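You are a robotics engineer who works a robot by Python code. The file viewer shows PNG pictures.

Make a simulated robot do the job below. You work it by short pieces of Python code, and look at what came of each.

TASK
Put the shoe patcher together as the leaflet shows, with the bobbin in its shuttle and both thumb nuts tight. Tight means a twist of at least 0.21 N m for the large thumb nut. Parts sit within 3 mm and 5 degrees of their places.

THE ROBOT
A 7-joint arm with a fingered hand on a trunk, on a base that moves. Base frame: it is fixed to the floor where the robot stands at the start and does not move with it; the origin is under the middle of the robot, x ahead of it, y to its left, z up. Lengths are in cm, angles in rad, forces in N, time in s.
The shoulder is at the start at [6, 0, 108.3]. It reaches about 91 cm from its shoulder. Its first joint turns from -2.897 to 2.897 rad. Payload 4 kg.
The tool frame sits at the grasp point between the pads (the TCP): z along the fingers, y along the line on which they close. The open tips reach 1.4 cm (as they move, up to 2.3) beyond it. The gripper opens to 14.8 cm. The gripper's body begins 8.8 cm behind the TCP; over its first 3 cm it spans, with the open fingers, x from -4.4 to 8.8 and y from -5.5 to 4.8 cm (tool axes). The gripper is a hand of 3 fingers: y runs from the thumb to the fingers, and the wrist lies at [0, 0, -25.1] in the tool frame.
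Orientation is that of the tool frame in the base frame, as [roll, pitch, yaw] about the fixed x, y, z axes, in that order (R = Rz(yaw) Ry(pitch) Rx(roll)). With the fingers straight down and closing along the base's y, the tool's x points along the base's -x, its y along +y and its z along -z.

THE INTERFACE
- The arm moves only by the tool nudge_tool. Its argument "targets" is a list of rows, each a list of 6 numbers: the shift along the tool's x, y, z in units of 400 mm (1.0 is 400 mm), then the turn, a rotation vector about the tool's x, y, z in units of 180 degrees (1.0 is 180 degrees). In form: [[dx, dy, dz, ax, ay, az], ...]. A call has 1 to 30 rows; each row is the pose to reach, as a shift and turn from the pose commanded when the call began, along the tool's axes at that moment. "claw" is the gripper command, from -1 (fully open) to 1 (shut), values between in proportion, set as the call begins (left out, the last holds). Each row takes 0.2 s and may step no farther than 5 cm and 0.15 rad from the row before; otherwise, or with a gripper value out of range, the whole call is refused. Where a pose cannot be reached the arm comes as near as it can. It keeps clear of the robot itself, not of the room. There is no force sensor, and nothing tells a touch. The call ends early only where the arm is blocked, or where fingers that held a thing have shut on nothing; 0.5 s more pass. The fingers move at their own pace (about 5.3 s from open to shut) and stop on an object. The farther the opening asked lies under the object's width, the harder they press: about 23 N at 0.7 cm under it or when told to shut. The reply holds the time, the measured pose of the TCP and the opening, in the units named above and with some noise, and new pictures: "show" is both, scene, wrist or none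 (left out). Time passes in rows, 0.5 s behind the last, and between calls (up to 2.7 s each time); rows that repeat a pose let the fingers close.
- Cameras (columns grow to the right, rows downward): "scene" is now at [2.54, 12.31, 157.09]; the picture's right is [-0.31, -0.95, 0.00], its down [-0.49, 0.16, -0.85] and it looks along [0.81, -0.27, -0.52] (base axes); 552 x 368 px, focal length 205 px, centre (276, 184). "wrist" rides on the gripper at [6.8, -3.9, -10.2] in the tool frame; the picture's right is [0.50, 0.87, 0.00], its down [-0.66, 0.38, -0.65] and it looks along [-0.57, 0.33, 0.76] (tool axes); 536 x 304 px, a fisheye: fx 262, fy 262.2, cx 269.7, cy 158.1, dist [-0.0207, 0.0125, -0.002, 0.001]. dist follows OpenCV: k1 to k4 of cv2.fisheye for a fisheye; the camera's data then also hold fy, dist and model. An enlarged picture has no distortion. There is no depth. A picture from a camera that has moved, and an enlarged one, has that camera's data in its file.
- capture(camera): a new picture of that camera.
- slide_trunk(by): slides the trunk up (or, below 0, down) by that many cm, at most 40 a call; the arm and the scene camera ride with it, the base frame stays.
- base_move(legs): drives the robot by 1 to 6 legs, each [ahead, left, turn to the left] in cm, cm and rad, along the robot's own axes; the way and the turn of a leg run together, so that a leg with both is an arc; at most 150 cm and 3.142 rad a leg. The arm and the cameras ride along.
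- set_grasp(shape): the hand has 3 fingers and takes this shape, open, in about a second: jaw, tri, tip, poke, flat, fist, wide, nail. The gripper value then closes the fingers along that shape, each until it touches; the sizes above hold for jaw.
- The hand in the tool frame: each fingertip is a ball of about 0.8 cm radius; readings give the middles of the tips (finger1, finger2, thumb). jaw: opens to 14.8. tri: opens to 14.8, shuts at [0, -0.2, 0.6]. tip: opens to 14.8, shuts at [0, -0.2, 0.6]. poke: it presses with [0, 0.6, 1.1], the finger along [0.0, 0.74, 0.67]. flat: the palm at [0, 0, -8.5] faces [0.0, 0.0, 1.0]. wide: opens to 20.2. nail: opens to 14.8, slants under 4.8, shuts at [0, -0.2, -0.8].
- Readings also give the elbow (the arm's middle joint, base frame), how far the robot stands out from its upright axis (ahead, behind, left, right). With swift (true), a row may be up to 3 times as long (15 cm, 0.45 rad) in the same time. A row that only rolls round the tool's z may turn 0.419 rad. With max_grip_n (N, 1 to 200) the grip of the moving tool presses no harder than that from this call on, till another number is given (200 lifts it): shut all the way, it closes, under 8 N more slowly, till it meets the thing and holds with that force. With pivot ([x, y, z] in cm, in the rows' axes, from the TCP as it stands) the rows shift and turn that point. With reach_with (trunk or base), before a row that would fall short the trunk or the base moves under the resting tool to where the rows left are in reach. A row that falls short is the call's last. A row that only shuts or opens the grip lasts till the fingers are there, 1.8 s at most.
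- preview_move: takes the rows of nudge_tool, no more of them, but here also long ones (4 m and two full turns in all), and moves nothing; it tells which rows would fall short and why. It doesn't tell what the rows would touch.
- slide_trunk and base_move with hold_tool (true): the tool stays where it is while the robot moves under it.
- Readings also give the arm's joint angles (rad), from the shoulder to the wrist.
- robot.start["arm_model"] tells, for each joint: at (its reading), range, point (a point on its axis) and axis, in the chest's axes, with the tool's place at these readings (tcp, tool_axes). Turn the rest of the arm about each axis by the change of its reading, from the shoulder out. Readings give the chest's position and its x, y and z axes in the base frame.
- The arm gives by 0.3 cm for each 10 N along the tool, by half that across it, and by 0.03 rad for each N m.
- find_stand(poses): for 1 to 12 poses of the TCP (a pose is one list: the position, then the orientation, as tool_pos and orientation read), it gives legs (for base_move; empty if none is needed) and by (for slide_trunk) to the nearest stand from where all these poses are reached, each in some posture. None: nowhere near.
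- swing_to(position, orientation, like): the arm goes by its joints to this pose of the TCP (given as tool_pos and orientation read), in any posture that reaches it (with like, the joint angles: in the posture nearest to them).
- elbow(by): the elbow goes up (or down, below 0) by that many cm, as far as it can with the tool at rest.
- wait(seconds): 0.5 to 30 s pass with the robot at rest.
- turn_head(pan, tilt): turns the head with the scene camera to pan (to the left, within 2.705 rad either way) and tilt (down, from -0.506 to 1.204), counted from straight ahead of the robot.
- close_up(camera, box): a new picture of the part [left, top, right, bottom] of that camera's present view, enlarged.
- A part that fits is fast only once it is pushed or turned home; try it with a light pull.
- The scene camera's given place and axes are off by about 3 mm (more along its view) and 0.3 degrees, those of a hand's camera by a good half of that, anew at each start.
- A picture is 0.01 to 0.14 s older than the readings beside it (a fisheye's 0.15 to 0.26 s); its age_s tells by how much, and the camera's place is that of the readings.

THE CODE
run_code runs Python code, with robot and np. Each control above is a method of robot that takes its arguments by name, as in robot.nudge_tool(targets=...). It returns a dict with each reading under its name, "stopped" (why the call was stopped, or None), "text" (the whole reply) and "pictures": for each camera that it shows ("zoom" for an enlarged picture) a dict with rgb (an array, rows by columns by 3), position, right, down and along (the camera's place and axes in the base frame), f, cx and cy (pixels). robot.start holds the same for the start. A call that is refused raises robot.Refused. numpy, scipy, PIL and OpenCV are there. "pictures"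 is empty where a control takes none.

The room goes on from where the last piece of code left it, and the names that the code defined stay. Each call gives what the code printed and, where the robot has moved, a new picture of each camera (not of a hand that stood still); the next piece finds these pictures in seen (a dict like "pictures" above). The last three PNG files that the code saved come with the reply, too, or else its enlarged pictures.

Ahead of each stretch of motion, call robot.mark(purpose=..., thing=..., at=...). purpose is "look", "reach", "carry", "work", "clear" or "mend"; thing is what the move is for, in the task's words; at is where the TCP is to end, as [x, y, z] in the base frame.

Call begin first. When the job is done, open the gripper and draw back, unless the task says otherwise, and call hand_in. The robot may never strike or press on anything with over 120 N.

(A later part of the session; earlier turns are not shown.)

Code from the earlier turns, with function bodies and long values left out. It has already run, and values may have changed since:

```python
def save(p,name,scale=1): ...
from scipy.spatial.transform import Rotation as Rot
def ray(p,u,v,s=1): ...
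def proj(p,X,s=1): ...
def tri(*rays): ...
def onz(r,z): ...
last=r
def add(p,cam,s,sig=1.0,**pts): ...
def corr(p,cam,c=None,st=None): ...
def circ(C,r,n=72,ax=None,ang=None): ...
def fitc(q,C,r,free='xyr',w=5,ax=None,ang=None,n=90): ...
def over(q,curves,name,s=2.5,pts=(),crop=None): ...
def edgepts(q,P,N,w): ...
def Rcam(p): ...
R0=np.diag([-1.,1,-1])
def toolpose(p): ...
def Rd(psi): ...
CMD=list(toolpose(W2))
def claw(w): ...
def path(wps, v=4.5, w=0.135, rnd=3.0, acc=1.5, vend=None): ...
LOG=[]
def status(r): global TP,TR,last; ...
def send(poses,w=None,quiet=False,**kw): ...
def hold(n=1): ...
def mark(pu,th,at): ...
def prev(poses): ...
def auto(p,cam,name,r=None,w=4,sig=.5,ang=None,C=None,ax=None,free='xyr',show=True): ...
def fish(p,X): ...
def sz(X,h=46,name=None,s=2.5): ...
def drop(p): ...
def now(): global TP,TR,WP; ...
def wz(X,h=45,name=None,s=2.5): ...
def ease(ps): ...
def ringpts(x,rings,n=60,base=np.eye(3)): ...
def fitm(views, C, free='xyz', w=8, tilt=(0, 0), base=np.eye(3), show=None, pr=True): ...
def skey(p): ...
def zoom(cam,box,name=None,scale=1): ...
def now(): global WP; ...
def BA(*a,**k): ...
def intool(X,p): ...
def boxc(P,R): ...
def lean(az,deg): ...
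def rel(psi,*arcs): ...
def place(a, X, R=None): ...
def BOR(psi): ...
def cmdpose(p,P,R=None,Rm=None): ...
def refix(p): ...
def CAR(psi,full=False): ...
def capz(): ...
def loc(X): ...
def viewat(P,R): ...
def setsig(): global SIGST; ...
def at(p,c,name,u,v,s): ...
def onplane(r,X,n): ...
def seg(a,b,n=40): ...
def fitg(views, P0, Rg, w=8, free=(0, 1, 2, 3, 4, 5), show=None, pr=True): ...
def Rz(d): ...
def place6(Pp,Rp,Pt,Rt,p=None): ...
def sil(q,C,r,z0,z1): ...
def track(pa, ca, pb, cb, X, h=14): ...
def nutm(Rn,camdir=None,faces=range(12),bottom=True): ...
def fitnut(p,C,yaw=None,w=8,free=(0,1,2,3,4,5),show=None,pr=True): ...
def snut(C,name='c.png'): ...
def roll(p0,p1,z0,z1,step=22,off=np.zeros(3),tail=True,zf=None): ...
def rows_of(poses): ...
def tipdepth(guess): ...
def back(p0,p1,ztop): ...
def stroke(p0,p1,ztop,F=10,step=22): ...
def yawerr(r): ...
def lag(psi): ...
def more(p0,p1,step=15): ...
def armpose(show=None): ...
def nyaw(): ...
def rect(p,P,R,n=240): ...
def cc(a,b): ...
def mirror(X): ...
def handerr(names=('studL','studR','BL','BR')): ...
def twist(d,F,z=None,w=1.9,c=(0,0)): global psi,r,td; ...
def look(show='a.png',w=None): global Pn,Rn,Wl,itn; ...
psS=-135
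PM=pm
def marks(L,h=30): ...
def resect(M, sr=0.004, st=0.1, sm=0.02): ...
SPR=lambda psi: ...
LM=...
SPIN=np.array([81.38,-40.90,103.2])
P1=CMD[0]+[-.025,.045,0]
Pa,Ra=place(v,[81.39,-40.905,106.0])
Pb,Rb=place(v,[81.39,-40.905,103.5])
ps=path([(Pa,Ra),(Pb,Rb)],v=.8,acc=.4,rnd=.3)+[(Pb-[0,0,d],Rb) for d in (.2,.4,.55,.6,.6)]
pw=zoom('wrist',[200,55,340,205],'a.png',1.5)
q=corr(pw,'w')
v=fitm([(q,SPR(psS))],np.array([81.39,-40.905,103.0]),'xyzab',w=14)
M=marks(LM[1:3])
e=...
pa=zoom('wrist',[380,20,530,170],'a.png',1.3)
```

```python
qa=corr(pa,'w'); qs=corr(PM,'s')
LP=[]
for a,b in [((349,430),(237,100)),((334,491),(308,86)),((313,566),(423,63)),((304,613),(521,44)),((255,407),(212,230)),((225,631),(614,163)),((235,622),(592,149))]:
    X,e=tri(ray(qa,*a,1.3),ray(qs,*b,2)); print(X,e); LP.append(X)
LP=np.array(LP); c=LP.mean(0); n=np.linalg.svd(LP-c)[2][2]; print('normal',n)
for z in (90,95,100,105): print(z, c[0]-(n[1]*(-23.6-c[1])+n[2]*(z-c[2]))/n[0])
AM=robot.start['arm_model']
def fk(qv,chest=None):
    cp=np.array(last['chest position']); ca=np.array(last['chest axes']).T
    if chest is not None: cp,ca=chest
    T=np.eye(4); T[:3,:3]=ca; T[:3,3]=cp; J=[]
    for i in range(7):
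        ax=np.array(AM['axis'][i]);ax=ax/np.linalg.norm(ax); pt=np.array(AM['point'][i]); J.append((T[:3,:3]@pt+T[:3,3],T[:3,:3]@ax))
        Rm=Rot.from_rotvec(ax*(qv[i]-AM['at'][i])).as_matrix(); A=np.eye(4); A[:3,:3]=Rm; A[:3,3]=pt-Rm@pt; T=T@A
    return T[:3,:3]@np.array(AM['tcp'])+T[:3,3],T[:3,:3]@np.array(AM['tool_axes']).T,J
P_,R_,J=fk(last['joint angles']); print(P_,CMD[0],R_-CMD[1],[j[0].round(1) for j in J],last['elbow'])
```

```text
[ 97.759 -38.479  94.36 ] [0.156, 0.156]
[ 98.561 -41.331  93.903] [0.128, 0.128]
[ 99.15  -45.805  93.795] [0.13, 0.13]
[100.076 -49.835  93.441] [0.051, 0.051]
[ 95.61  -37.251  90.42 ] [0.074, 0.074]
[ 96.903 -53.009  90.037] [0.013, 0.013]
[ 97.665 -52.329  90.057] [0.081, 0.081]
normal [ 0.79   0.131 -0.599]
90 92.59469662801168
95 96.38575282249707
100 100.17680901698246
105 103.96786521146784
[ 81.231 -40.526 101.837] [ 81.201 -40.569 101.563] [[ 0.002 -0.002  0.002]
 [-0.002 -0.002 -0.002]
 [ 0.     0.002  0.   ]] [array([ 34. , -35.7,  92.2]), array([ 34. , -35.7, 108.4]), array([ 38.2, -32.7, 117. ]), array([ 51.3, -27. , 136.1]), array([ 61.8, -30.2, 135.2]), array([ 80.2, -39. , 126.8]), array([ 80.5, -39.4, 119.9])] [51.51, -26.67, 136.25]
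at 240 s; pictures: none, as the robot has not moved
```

```python
psN=-155; NK=np.array([87.45,-23.58,91.44])
P0=CMD[0].copy()
mark('clear','spool',[81.4,-40.7,106])
r=send([(P0+[.05,-.08,.2],CMD[1]),(P0+[.12,-.2,.3],CMD[1]),(P0+[.14,-.25,.35],CMD[1])],w=5.0)
ps=ease(path([([81.4,-40.8,106.6],None),([86.5,-25.5,103.5],Rd(psN+3)),(NK+[0,0,7],Rd(psN)),(NK+[0,0,2.8],Rd(psN))],v=4,rnd=2))
for p_,r_ in ps: print(p_.round(1),end=' ')
prev(ps)
mark('reach','needle bar',NK-[0,0,.55])
r=send(ps[:3]+ps[3:])
now(); pw=wz(NK-[0,0,1],h=45,name='a.png',s=1.5); q=corr(pw,'w')
over(q,[circ(NK,.7),circ(NK-[0,0,.2],.9),circ(NK-[0,0,2.2],1.2)],'b.png',2)
```

```text
t 240.6 stop None tool [ 81.207 -40.921 101.827] err [-0.134 -0.102 -0.086] rot(mrad) [-1.8  1.2  0.1] read [0.163 0.031 0.043] w 5.05
  tips [[2.62, 1.6, 0.52], [-2.64, 1.6, 0.54], [-0.07, -3.17, 0.4]] q [-0.494, 0.545, -0.948, 1.655, 0.426, 1.124, 0.356] trunk [-51.8, 7.2]
[ 81.4 -40.8 102.6] [ 81.4 -40.8 104.6] [ 82.  -39.1 106.3] [ 83.1 -35.7 105.6] [ 84.2 -32.4 104.9] [ 85.3 -29.  104.2] [ 86.5 -25.7 103.3] [ 87.2 -24.2 100. ] [ 87.4 -23.6  96.9] [ 87.4 -23.6  95. ] [ 87.4 -23.6  94.3] [ 87.4 -23.6  94.3] [ 87.4 -23.6  94.2] 13 every row is in reach
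fingertips at the last pose, as now bent (base frame): [[90.5, -23.9, 93.8], [85.7, -26.1, 93.8], [86.1, -20.6, 93.8]]
t 243.3 stop None tool [ 87.178 -23.5    94.231] err [-0.272  0.08  -0.009] rot(mrad) [-3.5 -0.3  2.6] read [0.172 0.03  0.199] w 4.93
  tips [[2.8, 1.59, 0.52], [-2.82, 1.67, 0.44], [0.0, -3.22, 0.67]] q [-0.613, 0.874, -0.869, 1.363, 0.675, 1.21, 0.937] trunk [-51.8, 7.2]
at 243 s; pictures: scene, wrist, a.png, b.png
```

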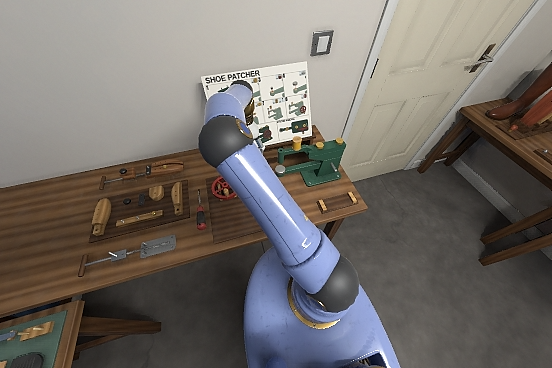

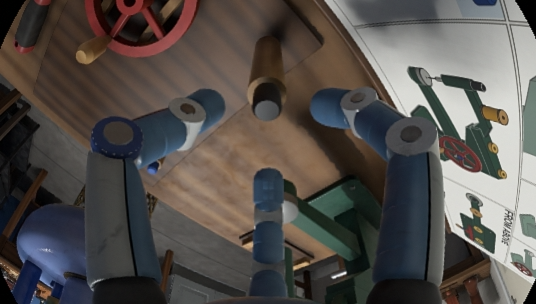

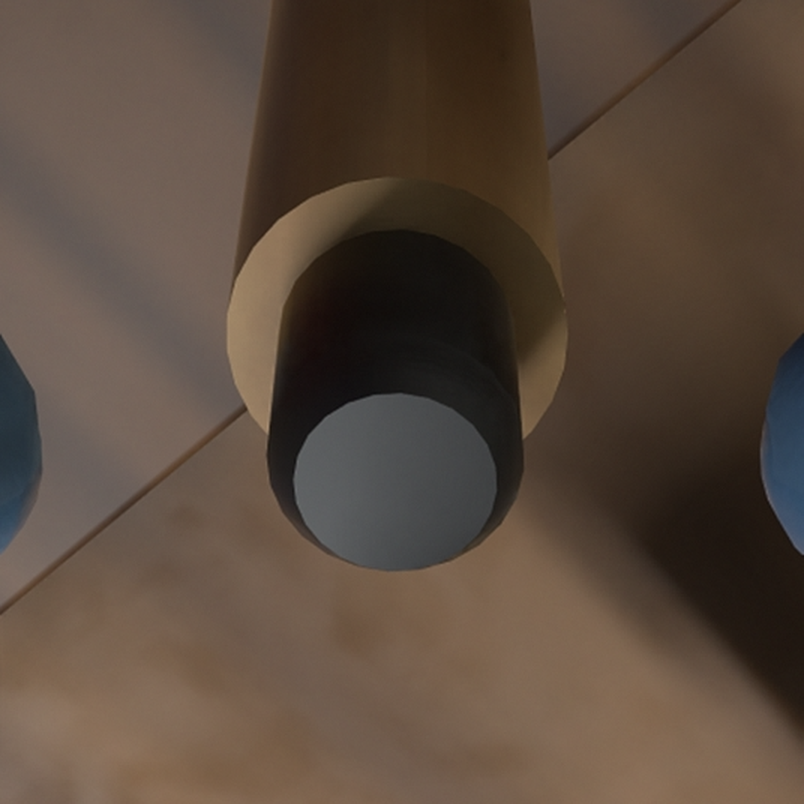

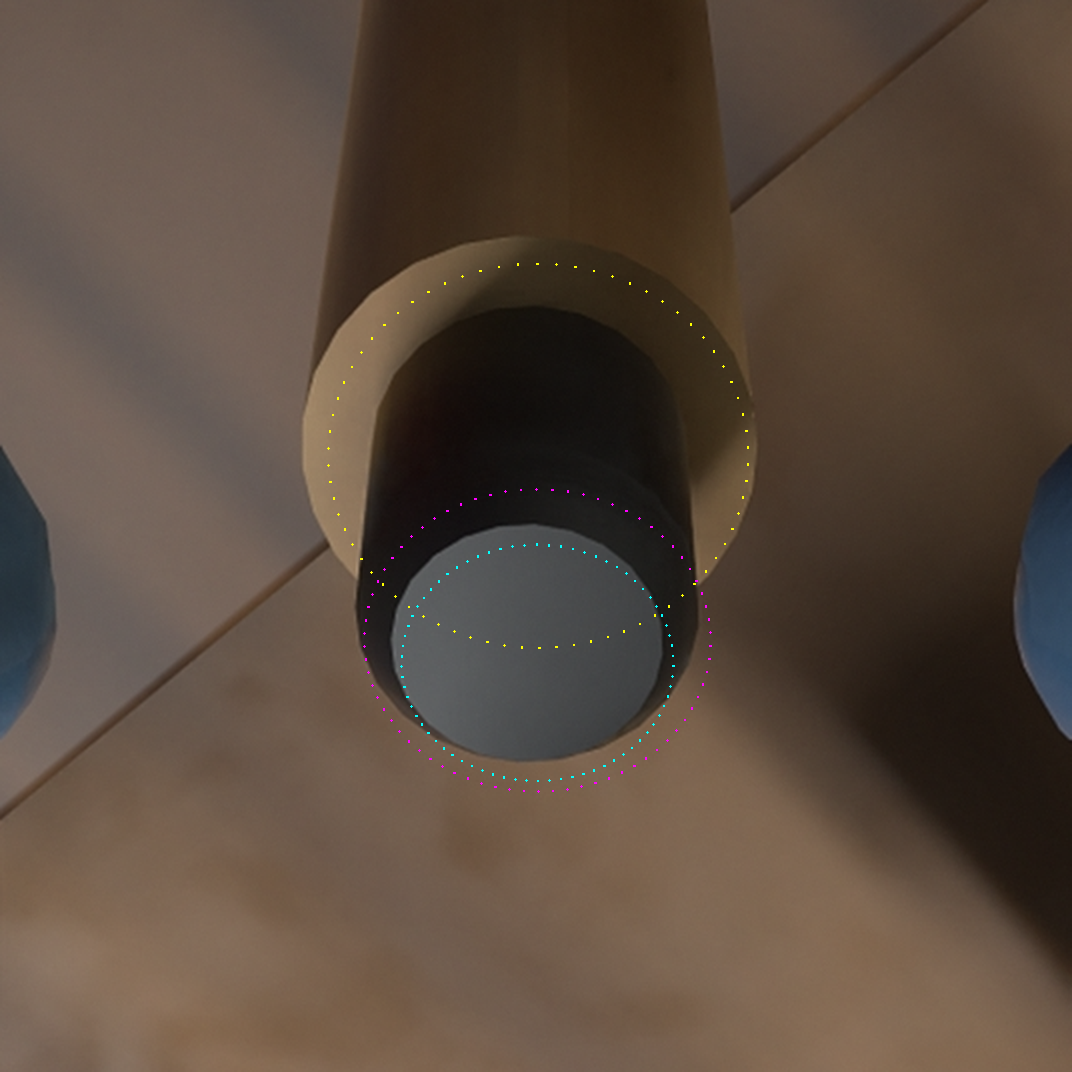

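```python
c0=onz(ray(q,527,642,2),91.44)
v=fitm([(q,[(0,.697,None)])],c0,'xyz',w=8)
for h in (-2.1,-2.2,-2.3):
    print(h,fitc(q,v[:3]+[0,0,h],1.3,'xyr',w=8,ang=rel(psN,(-120,120))[0]),fitc(q,v[:3]+[0,0,h],.9,'xyr',w=8,ang=rel(psN,(-80,80))[0]))
for h in (-.2,-.3,-.4): print(h,fitc(q,v[:3]+[0,0,h],.9,'r',w=8,ang=rel(psN,(100,140))[0]))
pl=zoom('wrist',[400,50,510,135],'a.png',2)
p=sz([81,-38,96],h=30,name='b.png',s=2); PH=p
```

```text
fit [ 87.451 -23.48   91.379] tilt deg [0. 0.] e 0.16 n 57
-2.1 (array([ 87.452, -23.484,  89.279,   1.293]), 0.17, 89) (array([ 87.455, -23.478,  89.279,   0.891]), 0.17, 87)
-2.2 (array([ 87.422, -23.525,  89.179,   1.302]), 0.17, 89) (array([ 87.425, -23.52 ,  89.179,   0.897]), 0.17, 87)
-2.3 (array([ 87.392, -23.567,  89.079,   1.31 ]), 0.17, 89) (array([ 87.395, -23.561,  89.079,   0.903]), 0.17, 87)
-0.2 (array([ 87.451, -23.48 ,  91.179,   0.852]), 0.86, 86)
-0.3 (array([ 87.451, -23.48 ,  91.079,   0.892]), 0.18, 90)
-0.4 (array([ 87.451, -23.48 ,  90.979,   0.93 ]), 0.87, 86)
at 243 s; pictures: a.png, b.png
```

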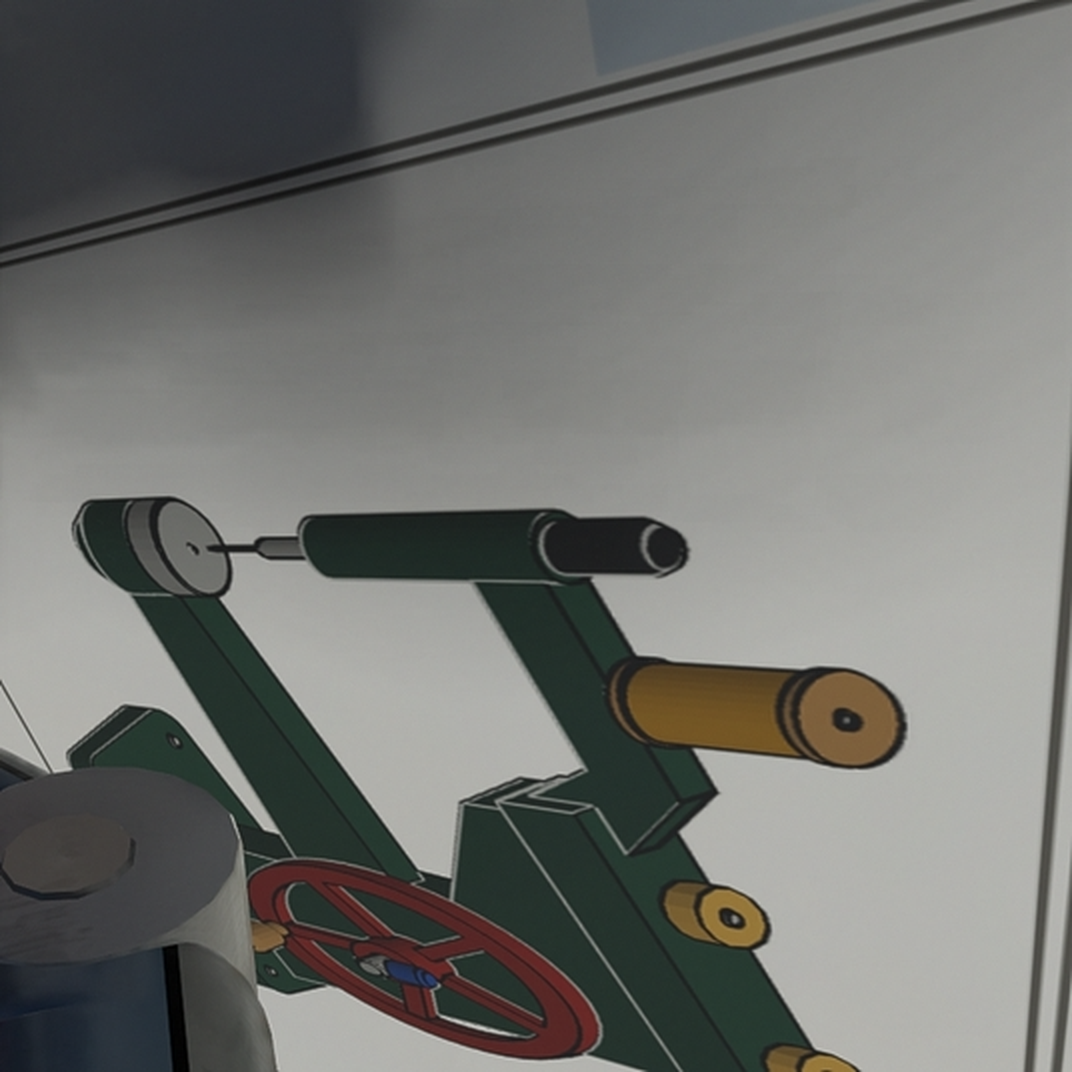

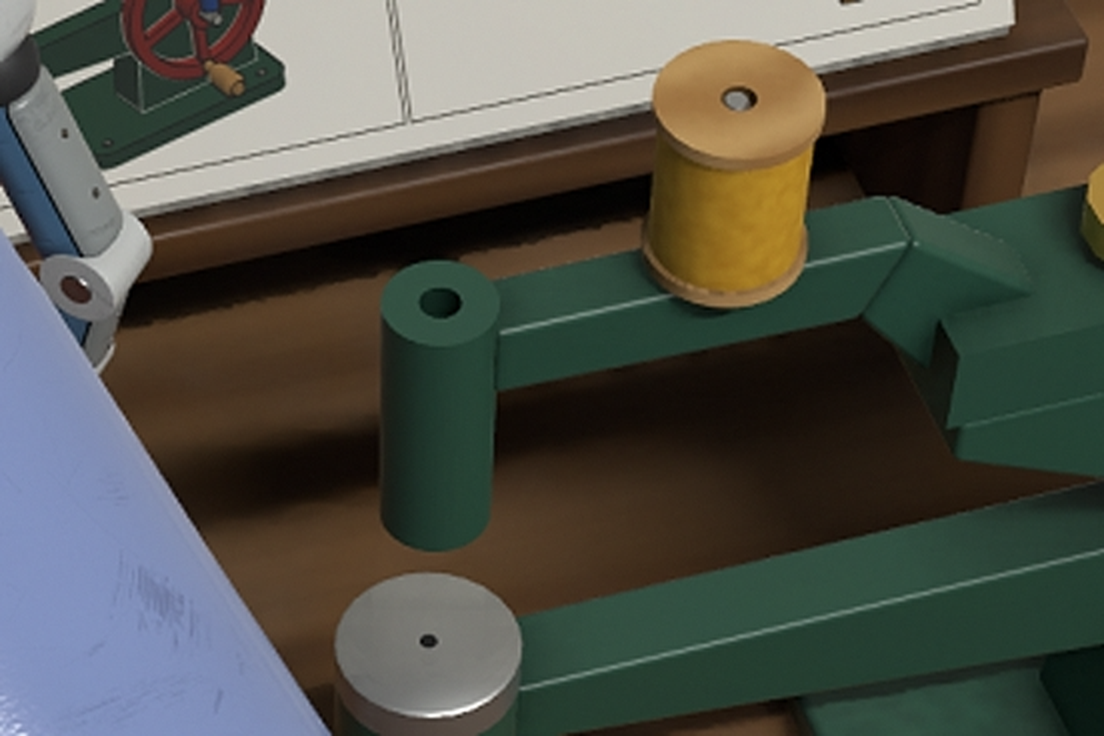

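```python
G=np.array([87.45,-23.52,90.85])
mark('reach','needle bar',G)
r=send(ease(path([(G,Rd(psN))],v=2.0,acc=.8)),w=2.6)
def KN(q,C):
    d=q['position']-C; az=np.degrees(np.arctan2(d[1],d[0]))
    return [circ([0,0,0],.697,60),circ([0,0,-2.1],.893,40,None,(az-70,az+70))]
now(); pw=zoom('wrist',[220,75,320,175]); q=corr(pw,'w')
NP,NR=fitg([(q,KN(q,NK))],np.array([87.45,-23.52,91.42]),np.eye(3),w=12,free=(0,1,2),show='b.png')
```

```text
t 244.7 stop None tool [ 87.358 -23.567  90.823] err [-0.092 -0.047 -0.027] rot(mrad) [-1.6 -1.7  1.9] read [ 0.102  0.177 -0.003] w 2.61
  tips [[1.69, 0.98, 0.61], [-1.84, 1.03, 0.67], [-0.04, -1.99, 0.57]] q [-0.6, 0.916, -0.834, 1.391, 0.7, 1.141, 0.92] trunk [-51.8, 7.2]
fit [ 87.479 -23.464  91.462] rpy [0. 0. 0.] e 0.16 n 95
at 245 s; pictures: scene, wrist, b.png
```

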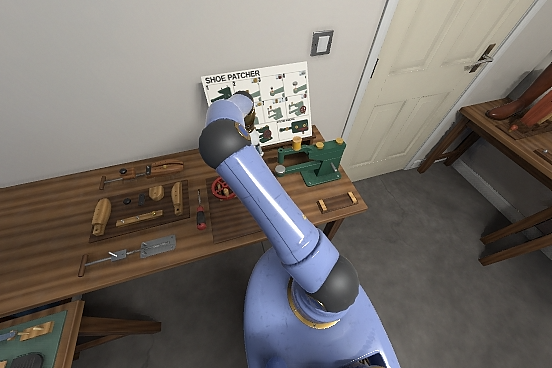

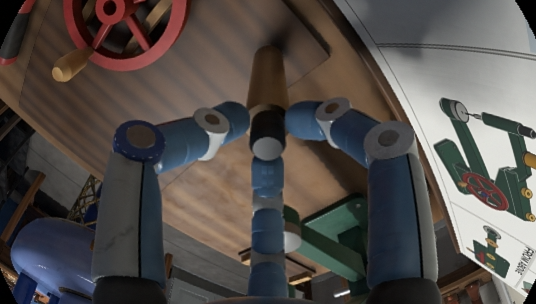

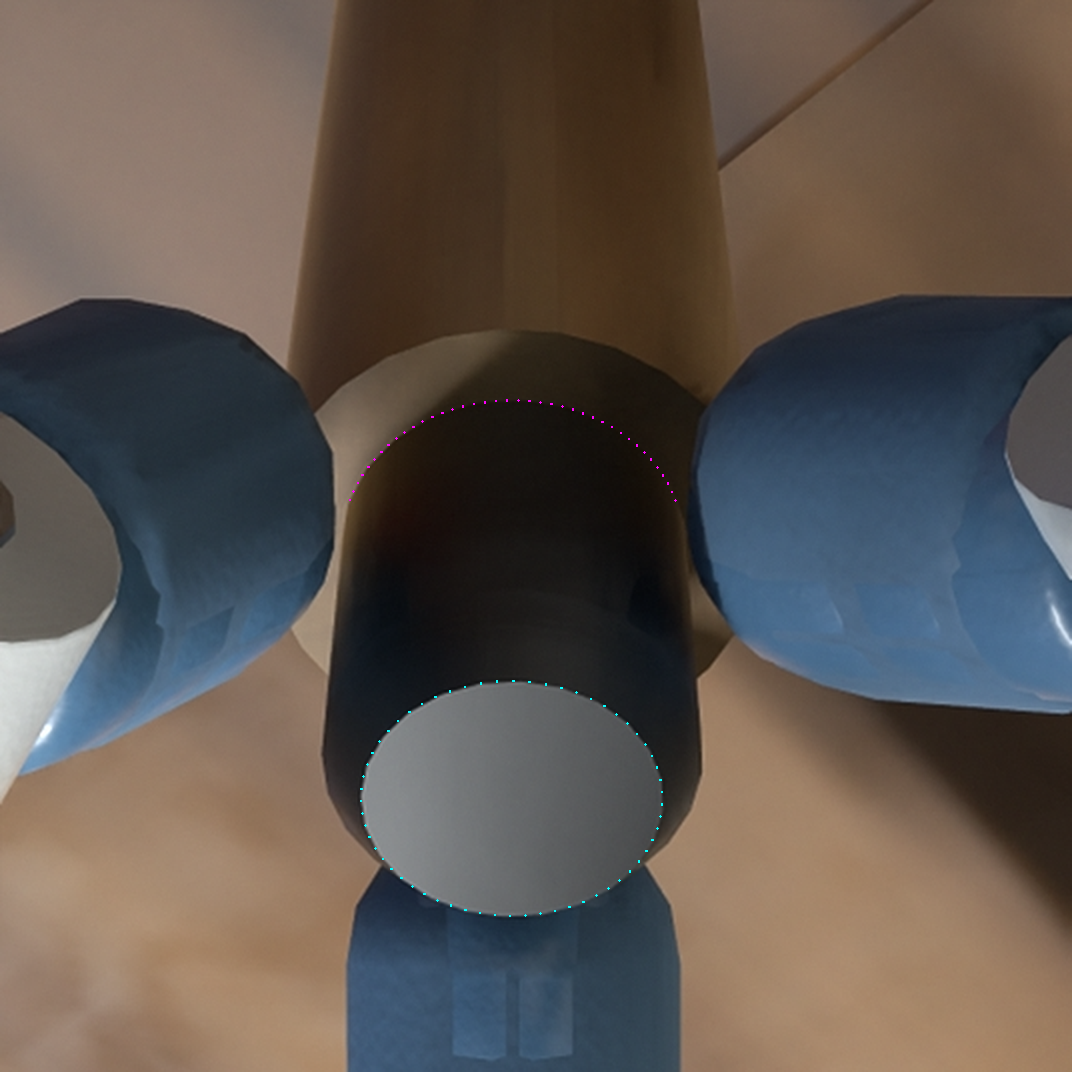

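```python
N0=fitg([(q,KN(q,NK))],NP,np.eye(3),w=4,free=(0,1,2,3,4))
G=G+[.015,.03,0]
r=send([(G,Rd(psN))]*2,w=0.7,max_grip_n=10)
now(); pw=zoom('wrist',[220,75,320,175]); q=corr(pw,'w')
NP,NR=fitg([(q,KN(q,NK)[:1])],NP+[0,0,.05],np.eye(3),w=16,free=(0,1,2))
NP,NR=fitg([(q,KN(q,NK))],NP,np.eye(3),w=6,free=(0,1,2,3,4),show='b.png')
```

```text
fit [ 87.476 -23.469  91.455] rpy [ 0.09 -0.08 -0.  ] e 0.15 n 95
t 246.0 stop None tool [ 87.372 -23.581  90.823] err [-0.093 -0.091 -0.027] rot(mrad) [-1.8 -2.   2.1] read [ 0.108  0.171 -0.013] w 1.56
  tips [[1.3, 0.75, 0.59], [-1.09, 0.71, 0.51], [-0.01, -1.44, 0.39]] q [-0.6, 0.916, -0.834, 1.391, 0.7, 1.14, 0.92] trunk [-51.8, 7.2]
fit [ 87.486 -23.481  91.557] rpy [0. 0. 0.] e 0.12 n 59
fit [ 87.486 -23.481  91.558] rpy [-0.17 -0.15  0.  ] e 0.15 n 78
at 246 s; pictures: scene, wrist, b.png
```

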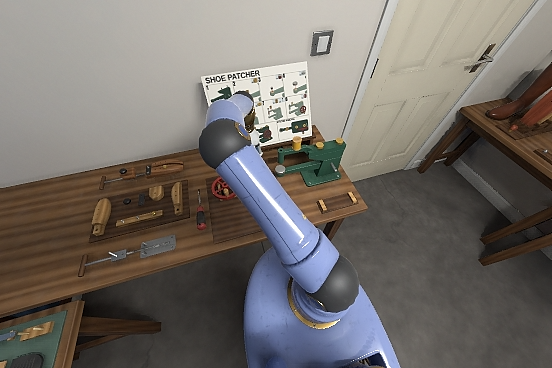

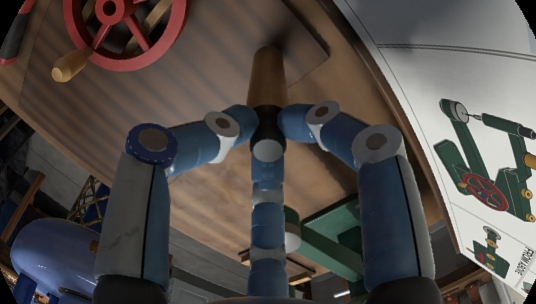

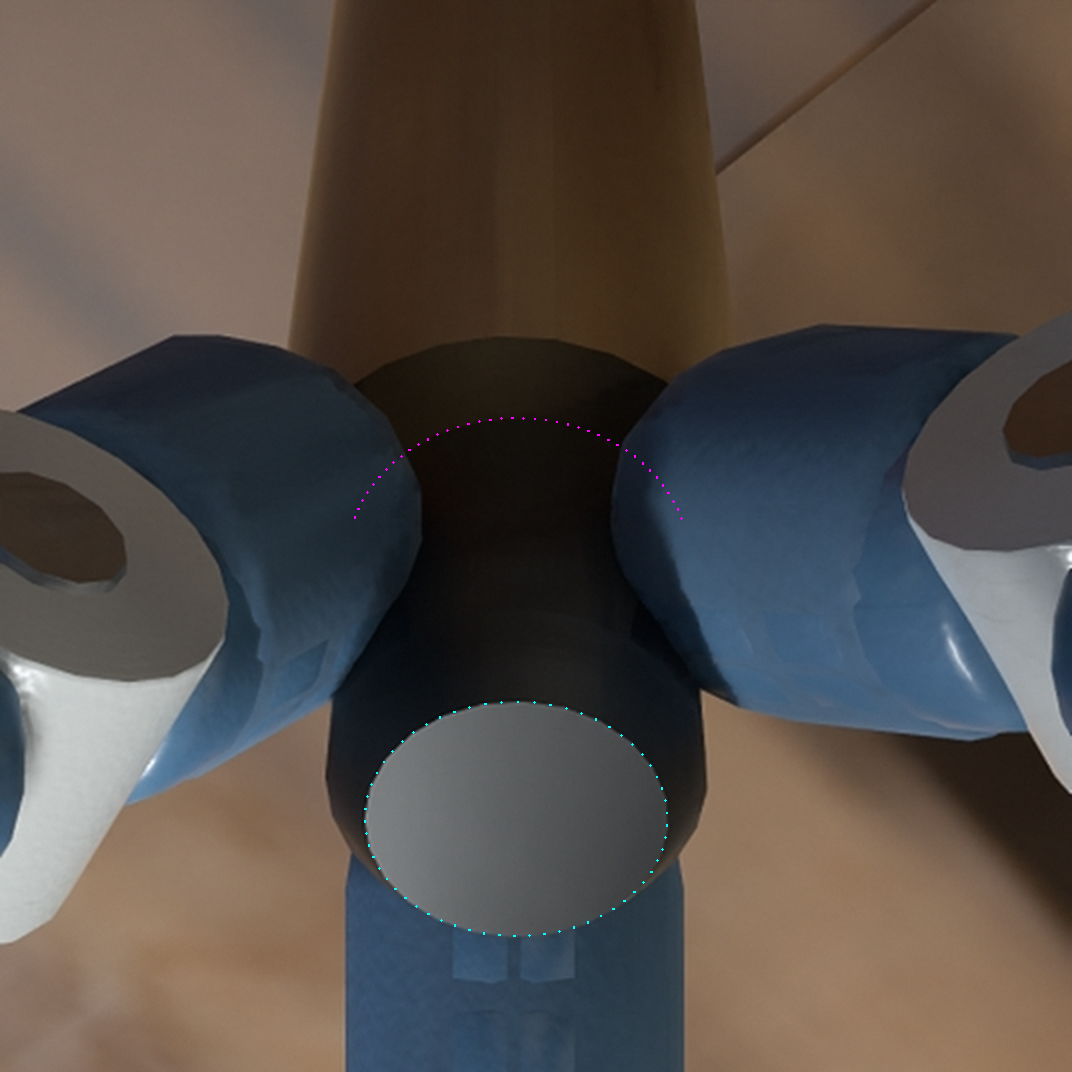

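```python
HH=np.array([80.705,-34.915,99.45])
Pt,Rt=place6(NP,np.eye(3),HH+[0,0,13.3],np.eye(3)); print(Pt)
P0=CMD[0].copy(); Rk=CMD[1].copy()
up=[(P0+[0,0,h],Rk) for h in (.3,1,2.1,3.4,4.8,6.2,7.6,9,10.5,12.3)]
CMD[0]=P0+[0,0,12.3]
ps2=path([(P0+[0,0,16],Rk),(Pt+[1.5,2.6,1.2],Rk),(Pt,Rk)],v=3,acc=1.0,rnd=3)
CMD[0]=P0
ps=ease(up+ps2[1:])
for p_,r_ in ps: print(p_.round(1),end=' ')
prev(ps)
mark('carry','needle bar',HH+[0,0,1.4])
r=send(ps)
now(); pw=zoom('wrist',[220,75,320,175]); q=corr(pw,'w')
def KN(q,C):
    d=q['position']-C; az=np.degrees(np.arctan2(d[1],d[0]))
    return [circ([0,0,0],.697,60),circ([0,0,-2.1],.893,30,None,(az-35,az+35))]
NP,NR=fitg([(q,KN(q,HH)[:1])],HH+[0,0,13.3],np.eye(3),w=16,free=(0,1,2))
NP,NR=fitg([(q,KN(q,HH))],NP,np.eye(3),w=8,free=(0,1,2,3,4),show='b.png')
pt=wz(HH+[0,0,3],h=40,name='a.png',s=2)
```

```text
[ 80.684 -34.924 112.042]
[ 87.5 -23.5  91.1] [ 87.5 -23.5  91.8] [ 87.5 -23.5  92.9] [ 87.5 -23.5  94.2] [ 87.5 -23.5  95.6] [ 87.5 -23.5  97. ] [ 87.5 -23.5  98.4] [ 87.5 -23.5  99.8] [ 87.5 -23.5 101.4] [ 87.5 -23.5 103.2] [ 87.4 -23.5 105.3] [ 86.9 -24.5 107.5] [ 85.6 -26.7 109.1] [ 84.3 -28.8 110.7] [ 83.  -31.  112.3] [ 81.7 -33.1 112.8] [ 81.  -34.4 112.3] [ 80.7 -34.9 112.1] [ 80.7 -34.9 112. ] [ 80.7 -34.9 112. ] 20 every row is in reach
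fingertips at the last pose, as now bent (base frame): [[82.2, -35.0, 111.5], [79.9, -36.0, 111.6], [80.1, -33.6, 111.6]]
t 250.2 stop None tool [ 80.585 -35.012 112.043] err [-0.099 -0.087  0.002] rot(mrad) [-2.7 -0.8  2.7] read [ 0.225  0.042 -0.003] w 1.63
  tips [[1.32, 0.74, 0.51], [-1.09, 0.71, 0.51], [0.04, -1.45, 0.56]] q [-0.618, 0.499, -1.061, 1.419, 0.431, 1.47, 0.819] trunk [-51.8, 7.2]
fit [ 80.729 -34.813 112.834] rpy [0. 0. 0.] e 0.43 n 60
fit [ 80.698 -34.856 112.768] rpy [-0.81  0.8  -0.01] e 0.15 n 88
at 250 s; pictures: scene, wrist, b.png, a.png
```

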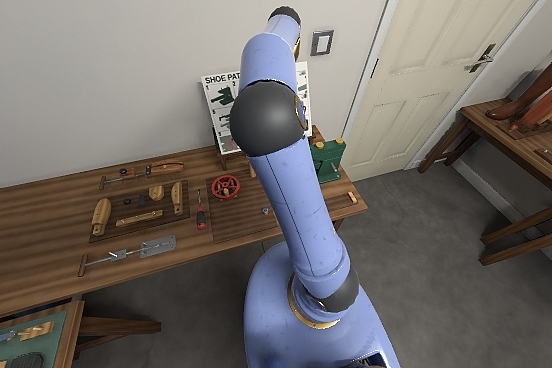

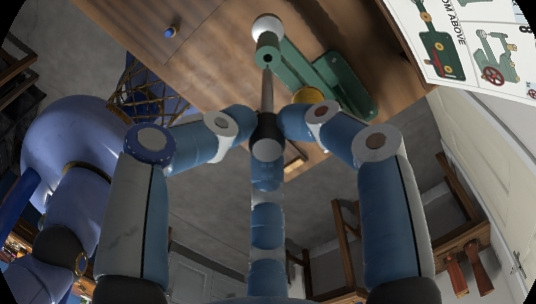

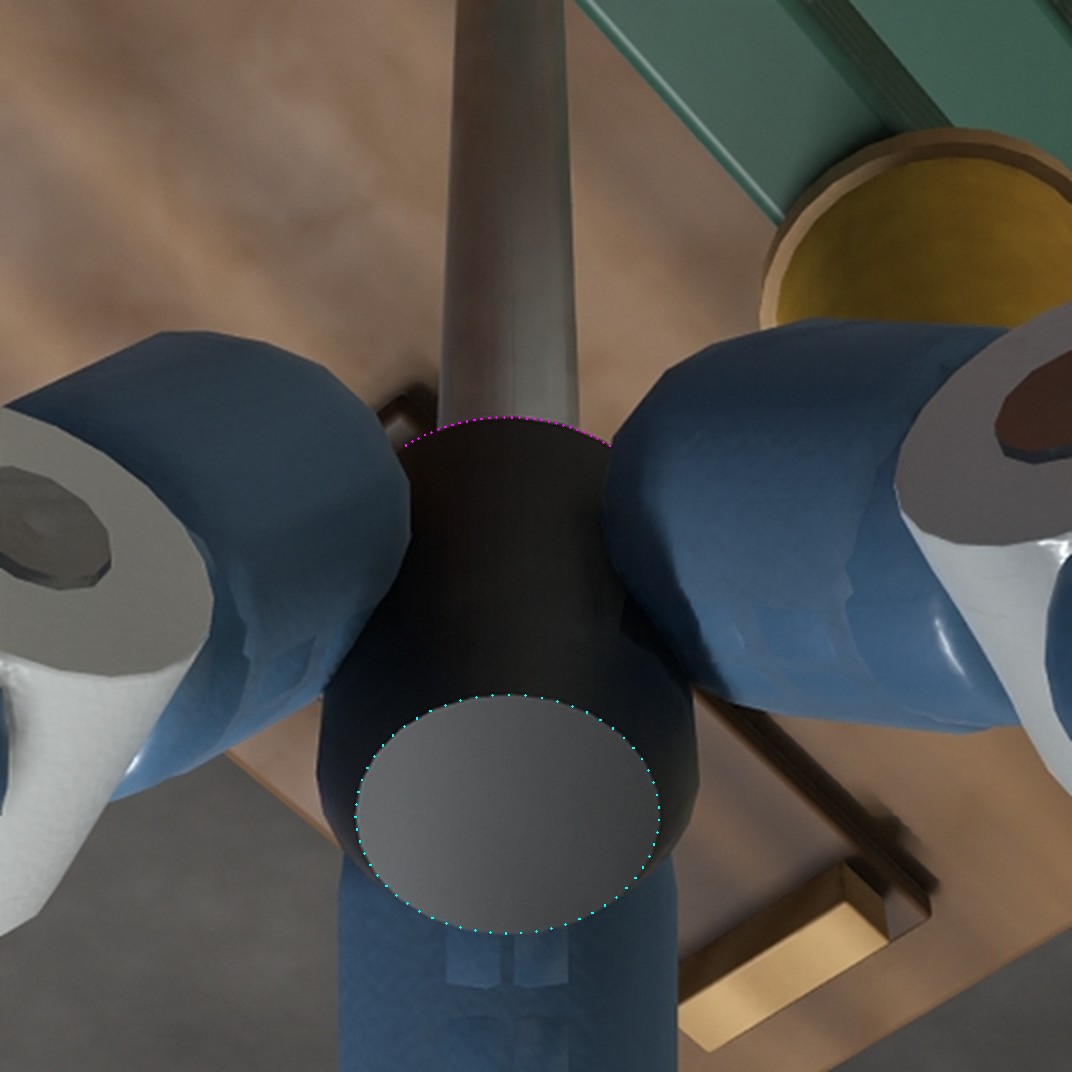

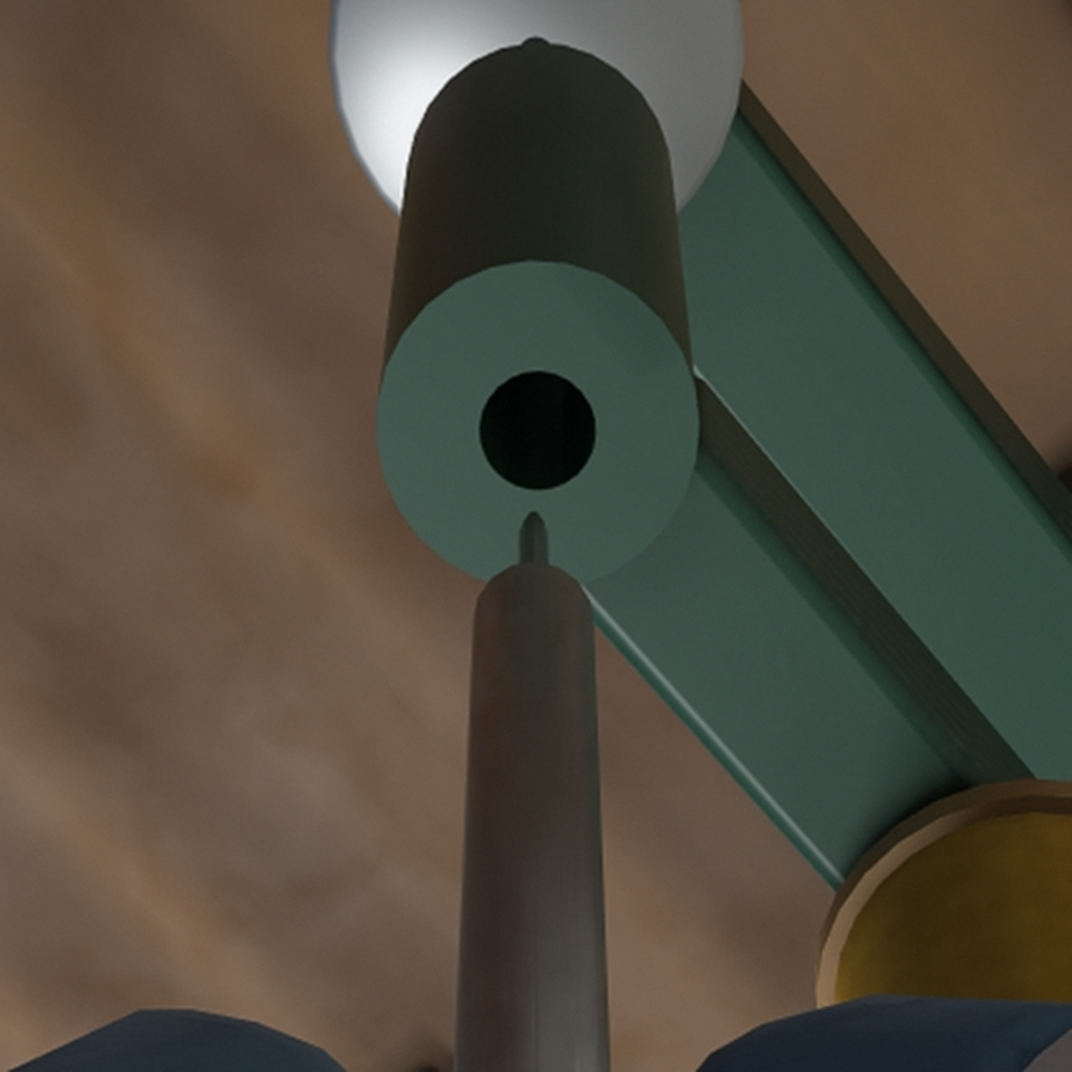

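```python
qt=corr(pt,'w')
print('hole',fitc(qt,HH,.42,'xyr',w=8),fitc(qt,HH,1.2,'xyr',w=8))
o,d=ray(qt,534,513,2)
for L in (11.9,12.0,12.1,12.2,12.3):
    X=onz((o,d),NP[2]-L); print(L,X,'lean',np.degrees((X-NP)[:2]/L).round(2))
print('axis at tip',NP-12.1*NR[:,2])
az=210+psN
for L in (9.9,10.0,10.1,10.2,10.3):
    c=onz(ray(qt,534,618,2),NP[2]-L); f=fitc(qt,c,.385,'xyr',w=6,ang=(az-95,az+95)); print(L,f,'lean',np.degrees((f[0][:3]-NP)[:2]/L).round(2))
# bar silhouettes
for rr in (.375,.38,.385,.39,.395):
    fitg([(q,KN(q,HH)+sil(q,NP,rr,-4,-7)),(qt,sil(qt,NP,rr,-4.5,-9.8))],NP,NR,w=4,free=(0,1,2,3,4))
```

```text
hole (array([ 80.644, -34.927,  99.45 ,   0.431]), 0.05, 90) (array([ 80.644, -34.927,  99.45 ,   1.196]), 0.12, 80)
11.9 [ 80.58  -34.978 100.868] lean [-0.57 -0.58]
12.0 [ 80.558 -35.008 100.768] lean [-0.66 -0.72]
12.1 [ 80.537 -35.038 100.668] lean [-0.76 -0.86]
12.2 [ 80.515 -35.068 100.568] lean [-0.86 -0.99]
12.3 [ 80.493 -35.098 100.468] lean [-0.95 -1.13]
axis at tip [ 80.53  -35.028 100.67 ]
9.9 (array([ 80.601, -34.953, 102.868,   0.391]), 0.16, 82) lean [-0.56 -0.56]
10.0 (array([ 80.577, -34.986, 102.768,   0.393]), 0.16, 82) lean [-0.69 -0.74]
10.1 (array([ 80.553, -35.019, 102.668,   0.395]), 0.16, 82) lean [-0.82 -0.92]
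10.2 (array([ 80.529, -35.052, 102.568,   0.397]), 0.16, 82) lean [-0.94 -1.1 ]
10.3 (array([ 80.506, -35.085, 102.468,   0.399]), 0.16, 82) lean [-1.07 -1.27]
fit [ 80.698 -34.855 112.769] rpy [-0.73  0.92 -0.  ] e 0.18 n 137
fit [ 80.698 -34.855 112.769] rpy [-0.76  0.87 -0.  ] e 0.18 n 129
fit [ 80.698 -34.855 112.77 ] rpy [-0.78  0.82 -0.01] e 0.19 n 148
fit [ 80.699 -34.854 112.772] rpy [-0.77  0.72 -0.01] e 0.33 n 167
fit [ 80.698 -34.855 112.77 ] rpy [-0.8   0.72 -0.01] e 0.19 n 167
at 250 s; pictures: none, as the robot has not moved
```

```python
Pt,Rt=place6(NP,NR,HH+[-.02,0,10.05+.55],np.eye(3))
r=send(ease(path([(Pt+[0,0,1.9],Rt),(Pt,Rt)],v=.8,w=.03,acc=.4,rnd=.3)))
def needle(Ce,show='a.png'):
    global q,qt
    now(); q=corr(zoom('wrist',[220,75,320,175]),'w'); qt=corr(wz(HH+[0,0,1.5],h=40),'w')
    P,R=fitg([(q,KN(q,HH)[:1])],Ce,np.eye(3),w=16,free=(0,1,2),pr=False)
    P,R=fitg([(q,KN(q,HH))],P,np.eye(3),w=8,free=(0,1,2,3,4))
    d=q['position']-HH; az=np.degrees(np.arctan2(d[1],d[0])); cs=[circ([0,0,-10.06],.394,40,None,(az-90,az+90))]
    if P[2]-10.06>HH[2]: P,R=fitg([(qt,cs),(q,KN(q,HH))],P,R,w=8,free=(0,1,2,3,4))
    print('shoulder',P-10.06*R[:,2],'hole',fitc(qt,HH,1.2,'xyr',w=8,ang=(az-150,az+150)))
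    over(qt,[P+c@R.T for c in cs]+[circ(HH,.43)],show,2)
    return P,R
NP,NR=needle(HH+[0,0,10.6])
```

```text
t 251.9 stop None tool [ 80.487 -35.009 109.313] err [-0.194 -0.036 -0.01 ] rot(mrad) [-0.2  3.2  2.8] read [0.203 0.109 0.027] w 1.63
  tips [[1.32, 0.74, 0.51], [-1.24, 0.62, 0.49], [0.04, -1.45, 0.56]] q [-0.621, 0.499, -1.044, 1.503, 0.45, 1.382, 0.798] trunk [-51.8, 7.2]
fit [ 80.674 -34.914 110.048] rpy [0.08 0.06 0.  ] e 0.16 n 90
fit [ 80.674 -34.914 110.048] rpy [0.09 0.05 0.  ] e 0.16 n 128
shoulder [ 80.665 -34.898  99.988] hole (array([ 80.659, -34.896,  99.45 ,   1.201]), 0.14, 90)
at 252 s; pictures: scene, wrist, a.png
```

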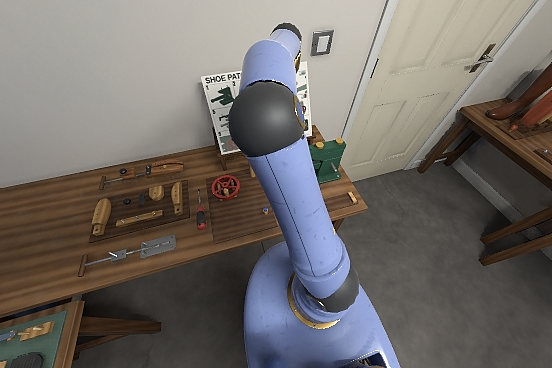

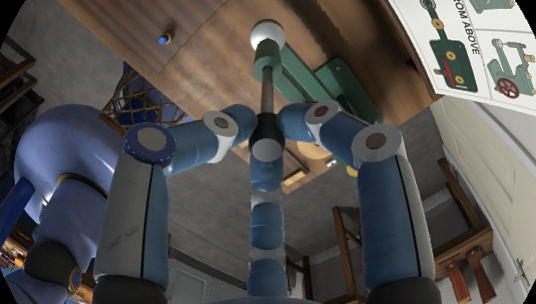

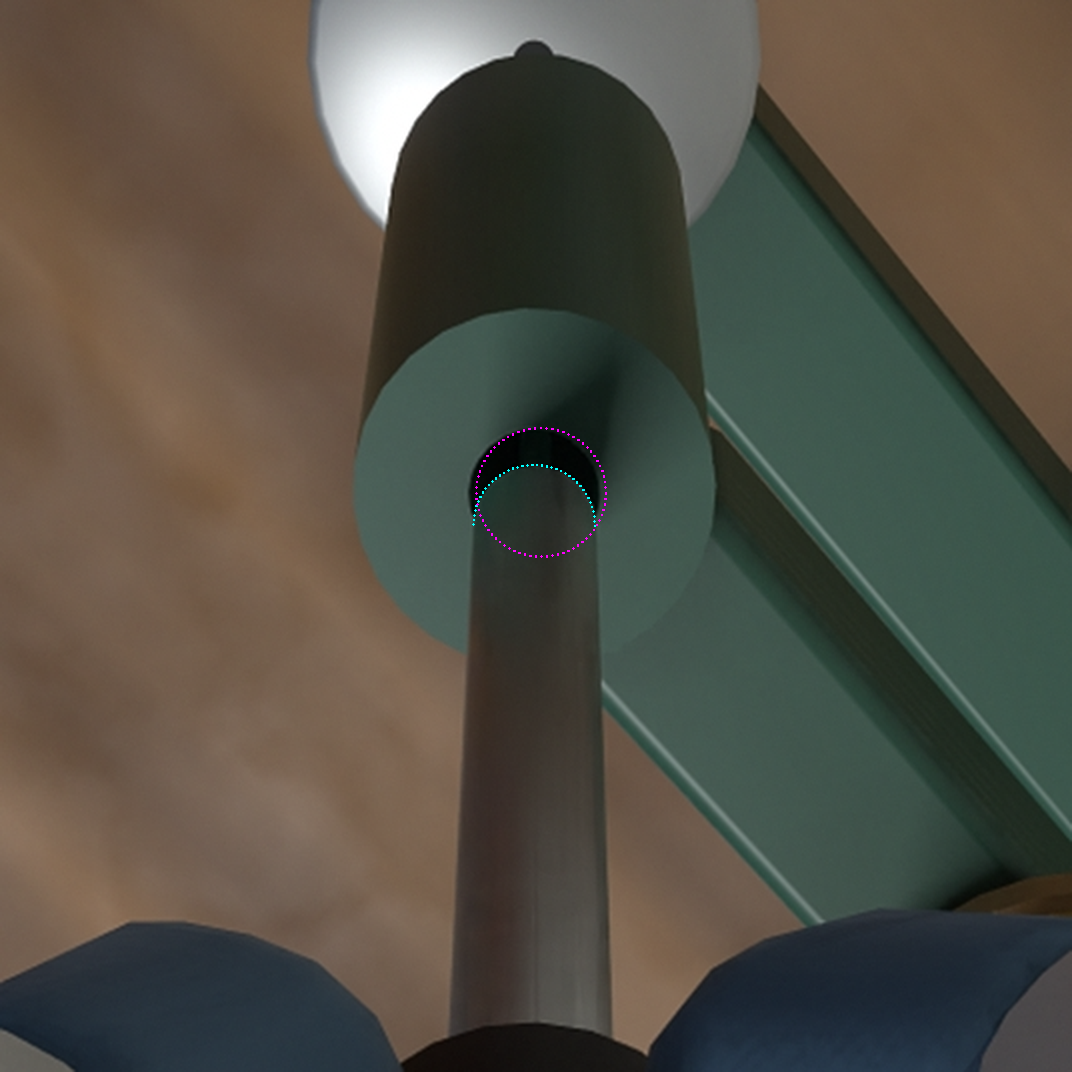

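```python
P0=CMD[0].copy(); z0=NP[2]
r=send(ease(path([(P0-[0,0,1.1],None)],v=.35,acc=.3)))
NP1,NR1=needle(NP-[0,0,1.1])
ok=abs(NP1[2]-(z0-1.1))<.06 and abs((TP-CMD[0])[2])<.14
print(ok)
if ok:
    dz=NP1[2]-(HH[2]+2.1); P1=CMD[0]-[0,0,dz]+[0,0.0,0]
    ps=path([(P1+[0,0,.3],None)],v=1.3,acc=.4)+[(P1-[0,0,d],CMD[1]) for d in (-.1,.1,.25,.35,.35)]
    r=send(ps)
    now(); q=corr(zoom('wrist',[205,60,335,190],'b.png',1.5),'w')
    NP,NR=fitg([(q,KN(q,HH)[:1])],HH+[0,0,1.8],np.eye(3),w=16,free=(0,1,2))
```

```text
t 253.2 stop None tool [ 80.586 -34.943 108.208] err [-0.095  0.03  -0.016] rot(mrad) [-1.5  2.3  2.7] read [0.124 0.023 0.092] w 1.63
  tips [[1.32, 0.74, 0.51], [-1.24, 0.62, 0.49], [0.04, -1.45, 0.56]] q [-0.62, 0.506, -1.037, 1.527, 0.457, 1.353, 0.791] trunk [-51.8, 7.2]
fit [ 80.673 -34.913 108.948] rpy [0.01 0.   0.  ] e 0.17 n 90
shoulder [ 80.673 -34.912  98.888] hole (array([ 80.637, -34.925,  99.45 ,   1.2  ]), 0.16, 89)
True
t 256.1 stop None tool [ 80.556 -34.956 100.74 ] err [-0.125  0.017  0.265] rot(mrad) [-2.4  1.5  1.4] read [ 0.194  0.036 -0.05 ] w 1.64
  tips [[1.22, 0.59, 0.55], [-1.24, 0.62, 0.49], [0.04, -1.41, 0.47]] q [-0.604, 0.579, -0.99, 1.676, 0.538, 1.168, 0.723] trunk [-51.8, 7.2]
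fit [ 80.651 -34.916 101.271] rpy [0. 0. 0.] e 0.1 n 60
at 256 s; pictures: scene, wrist, a.png, b.png
```

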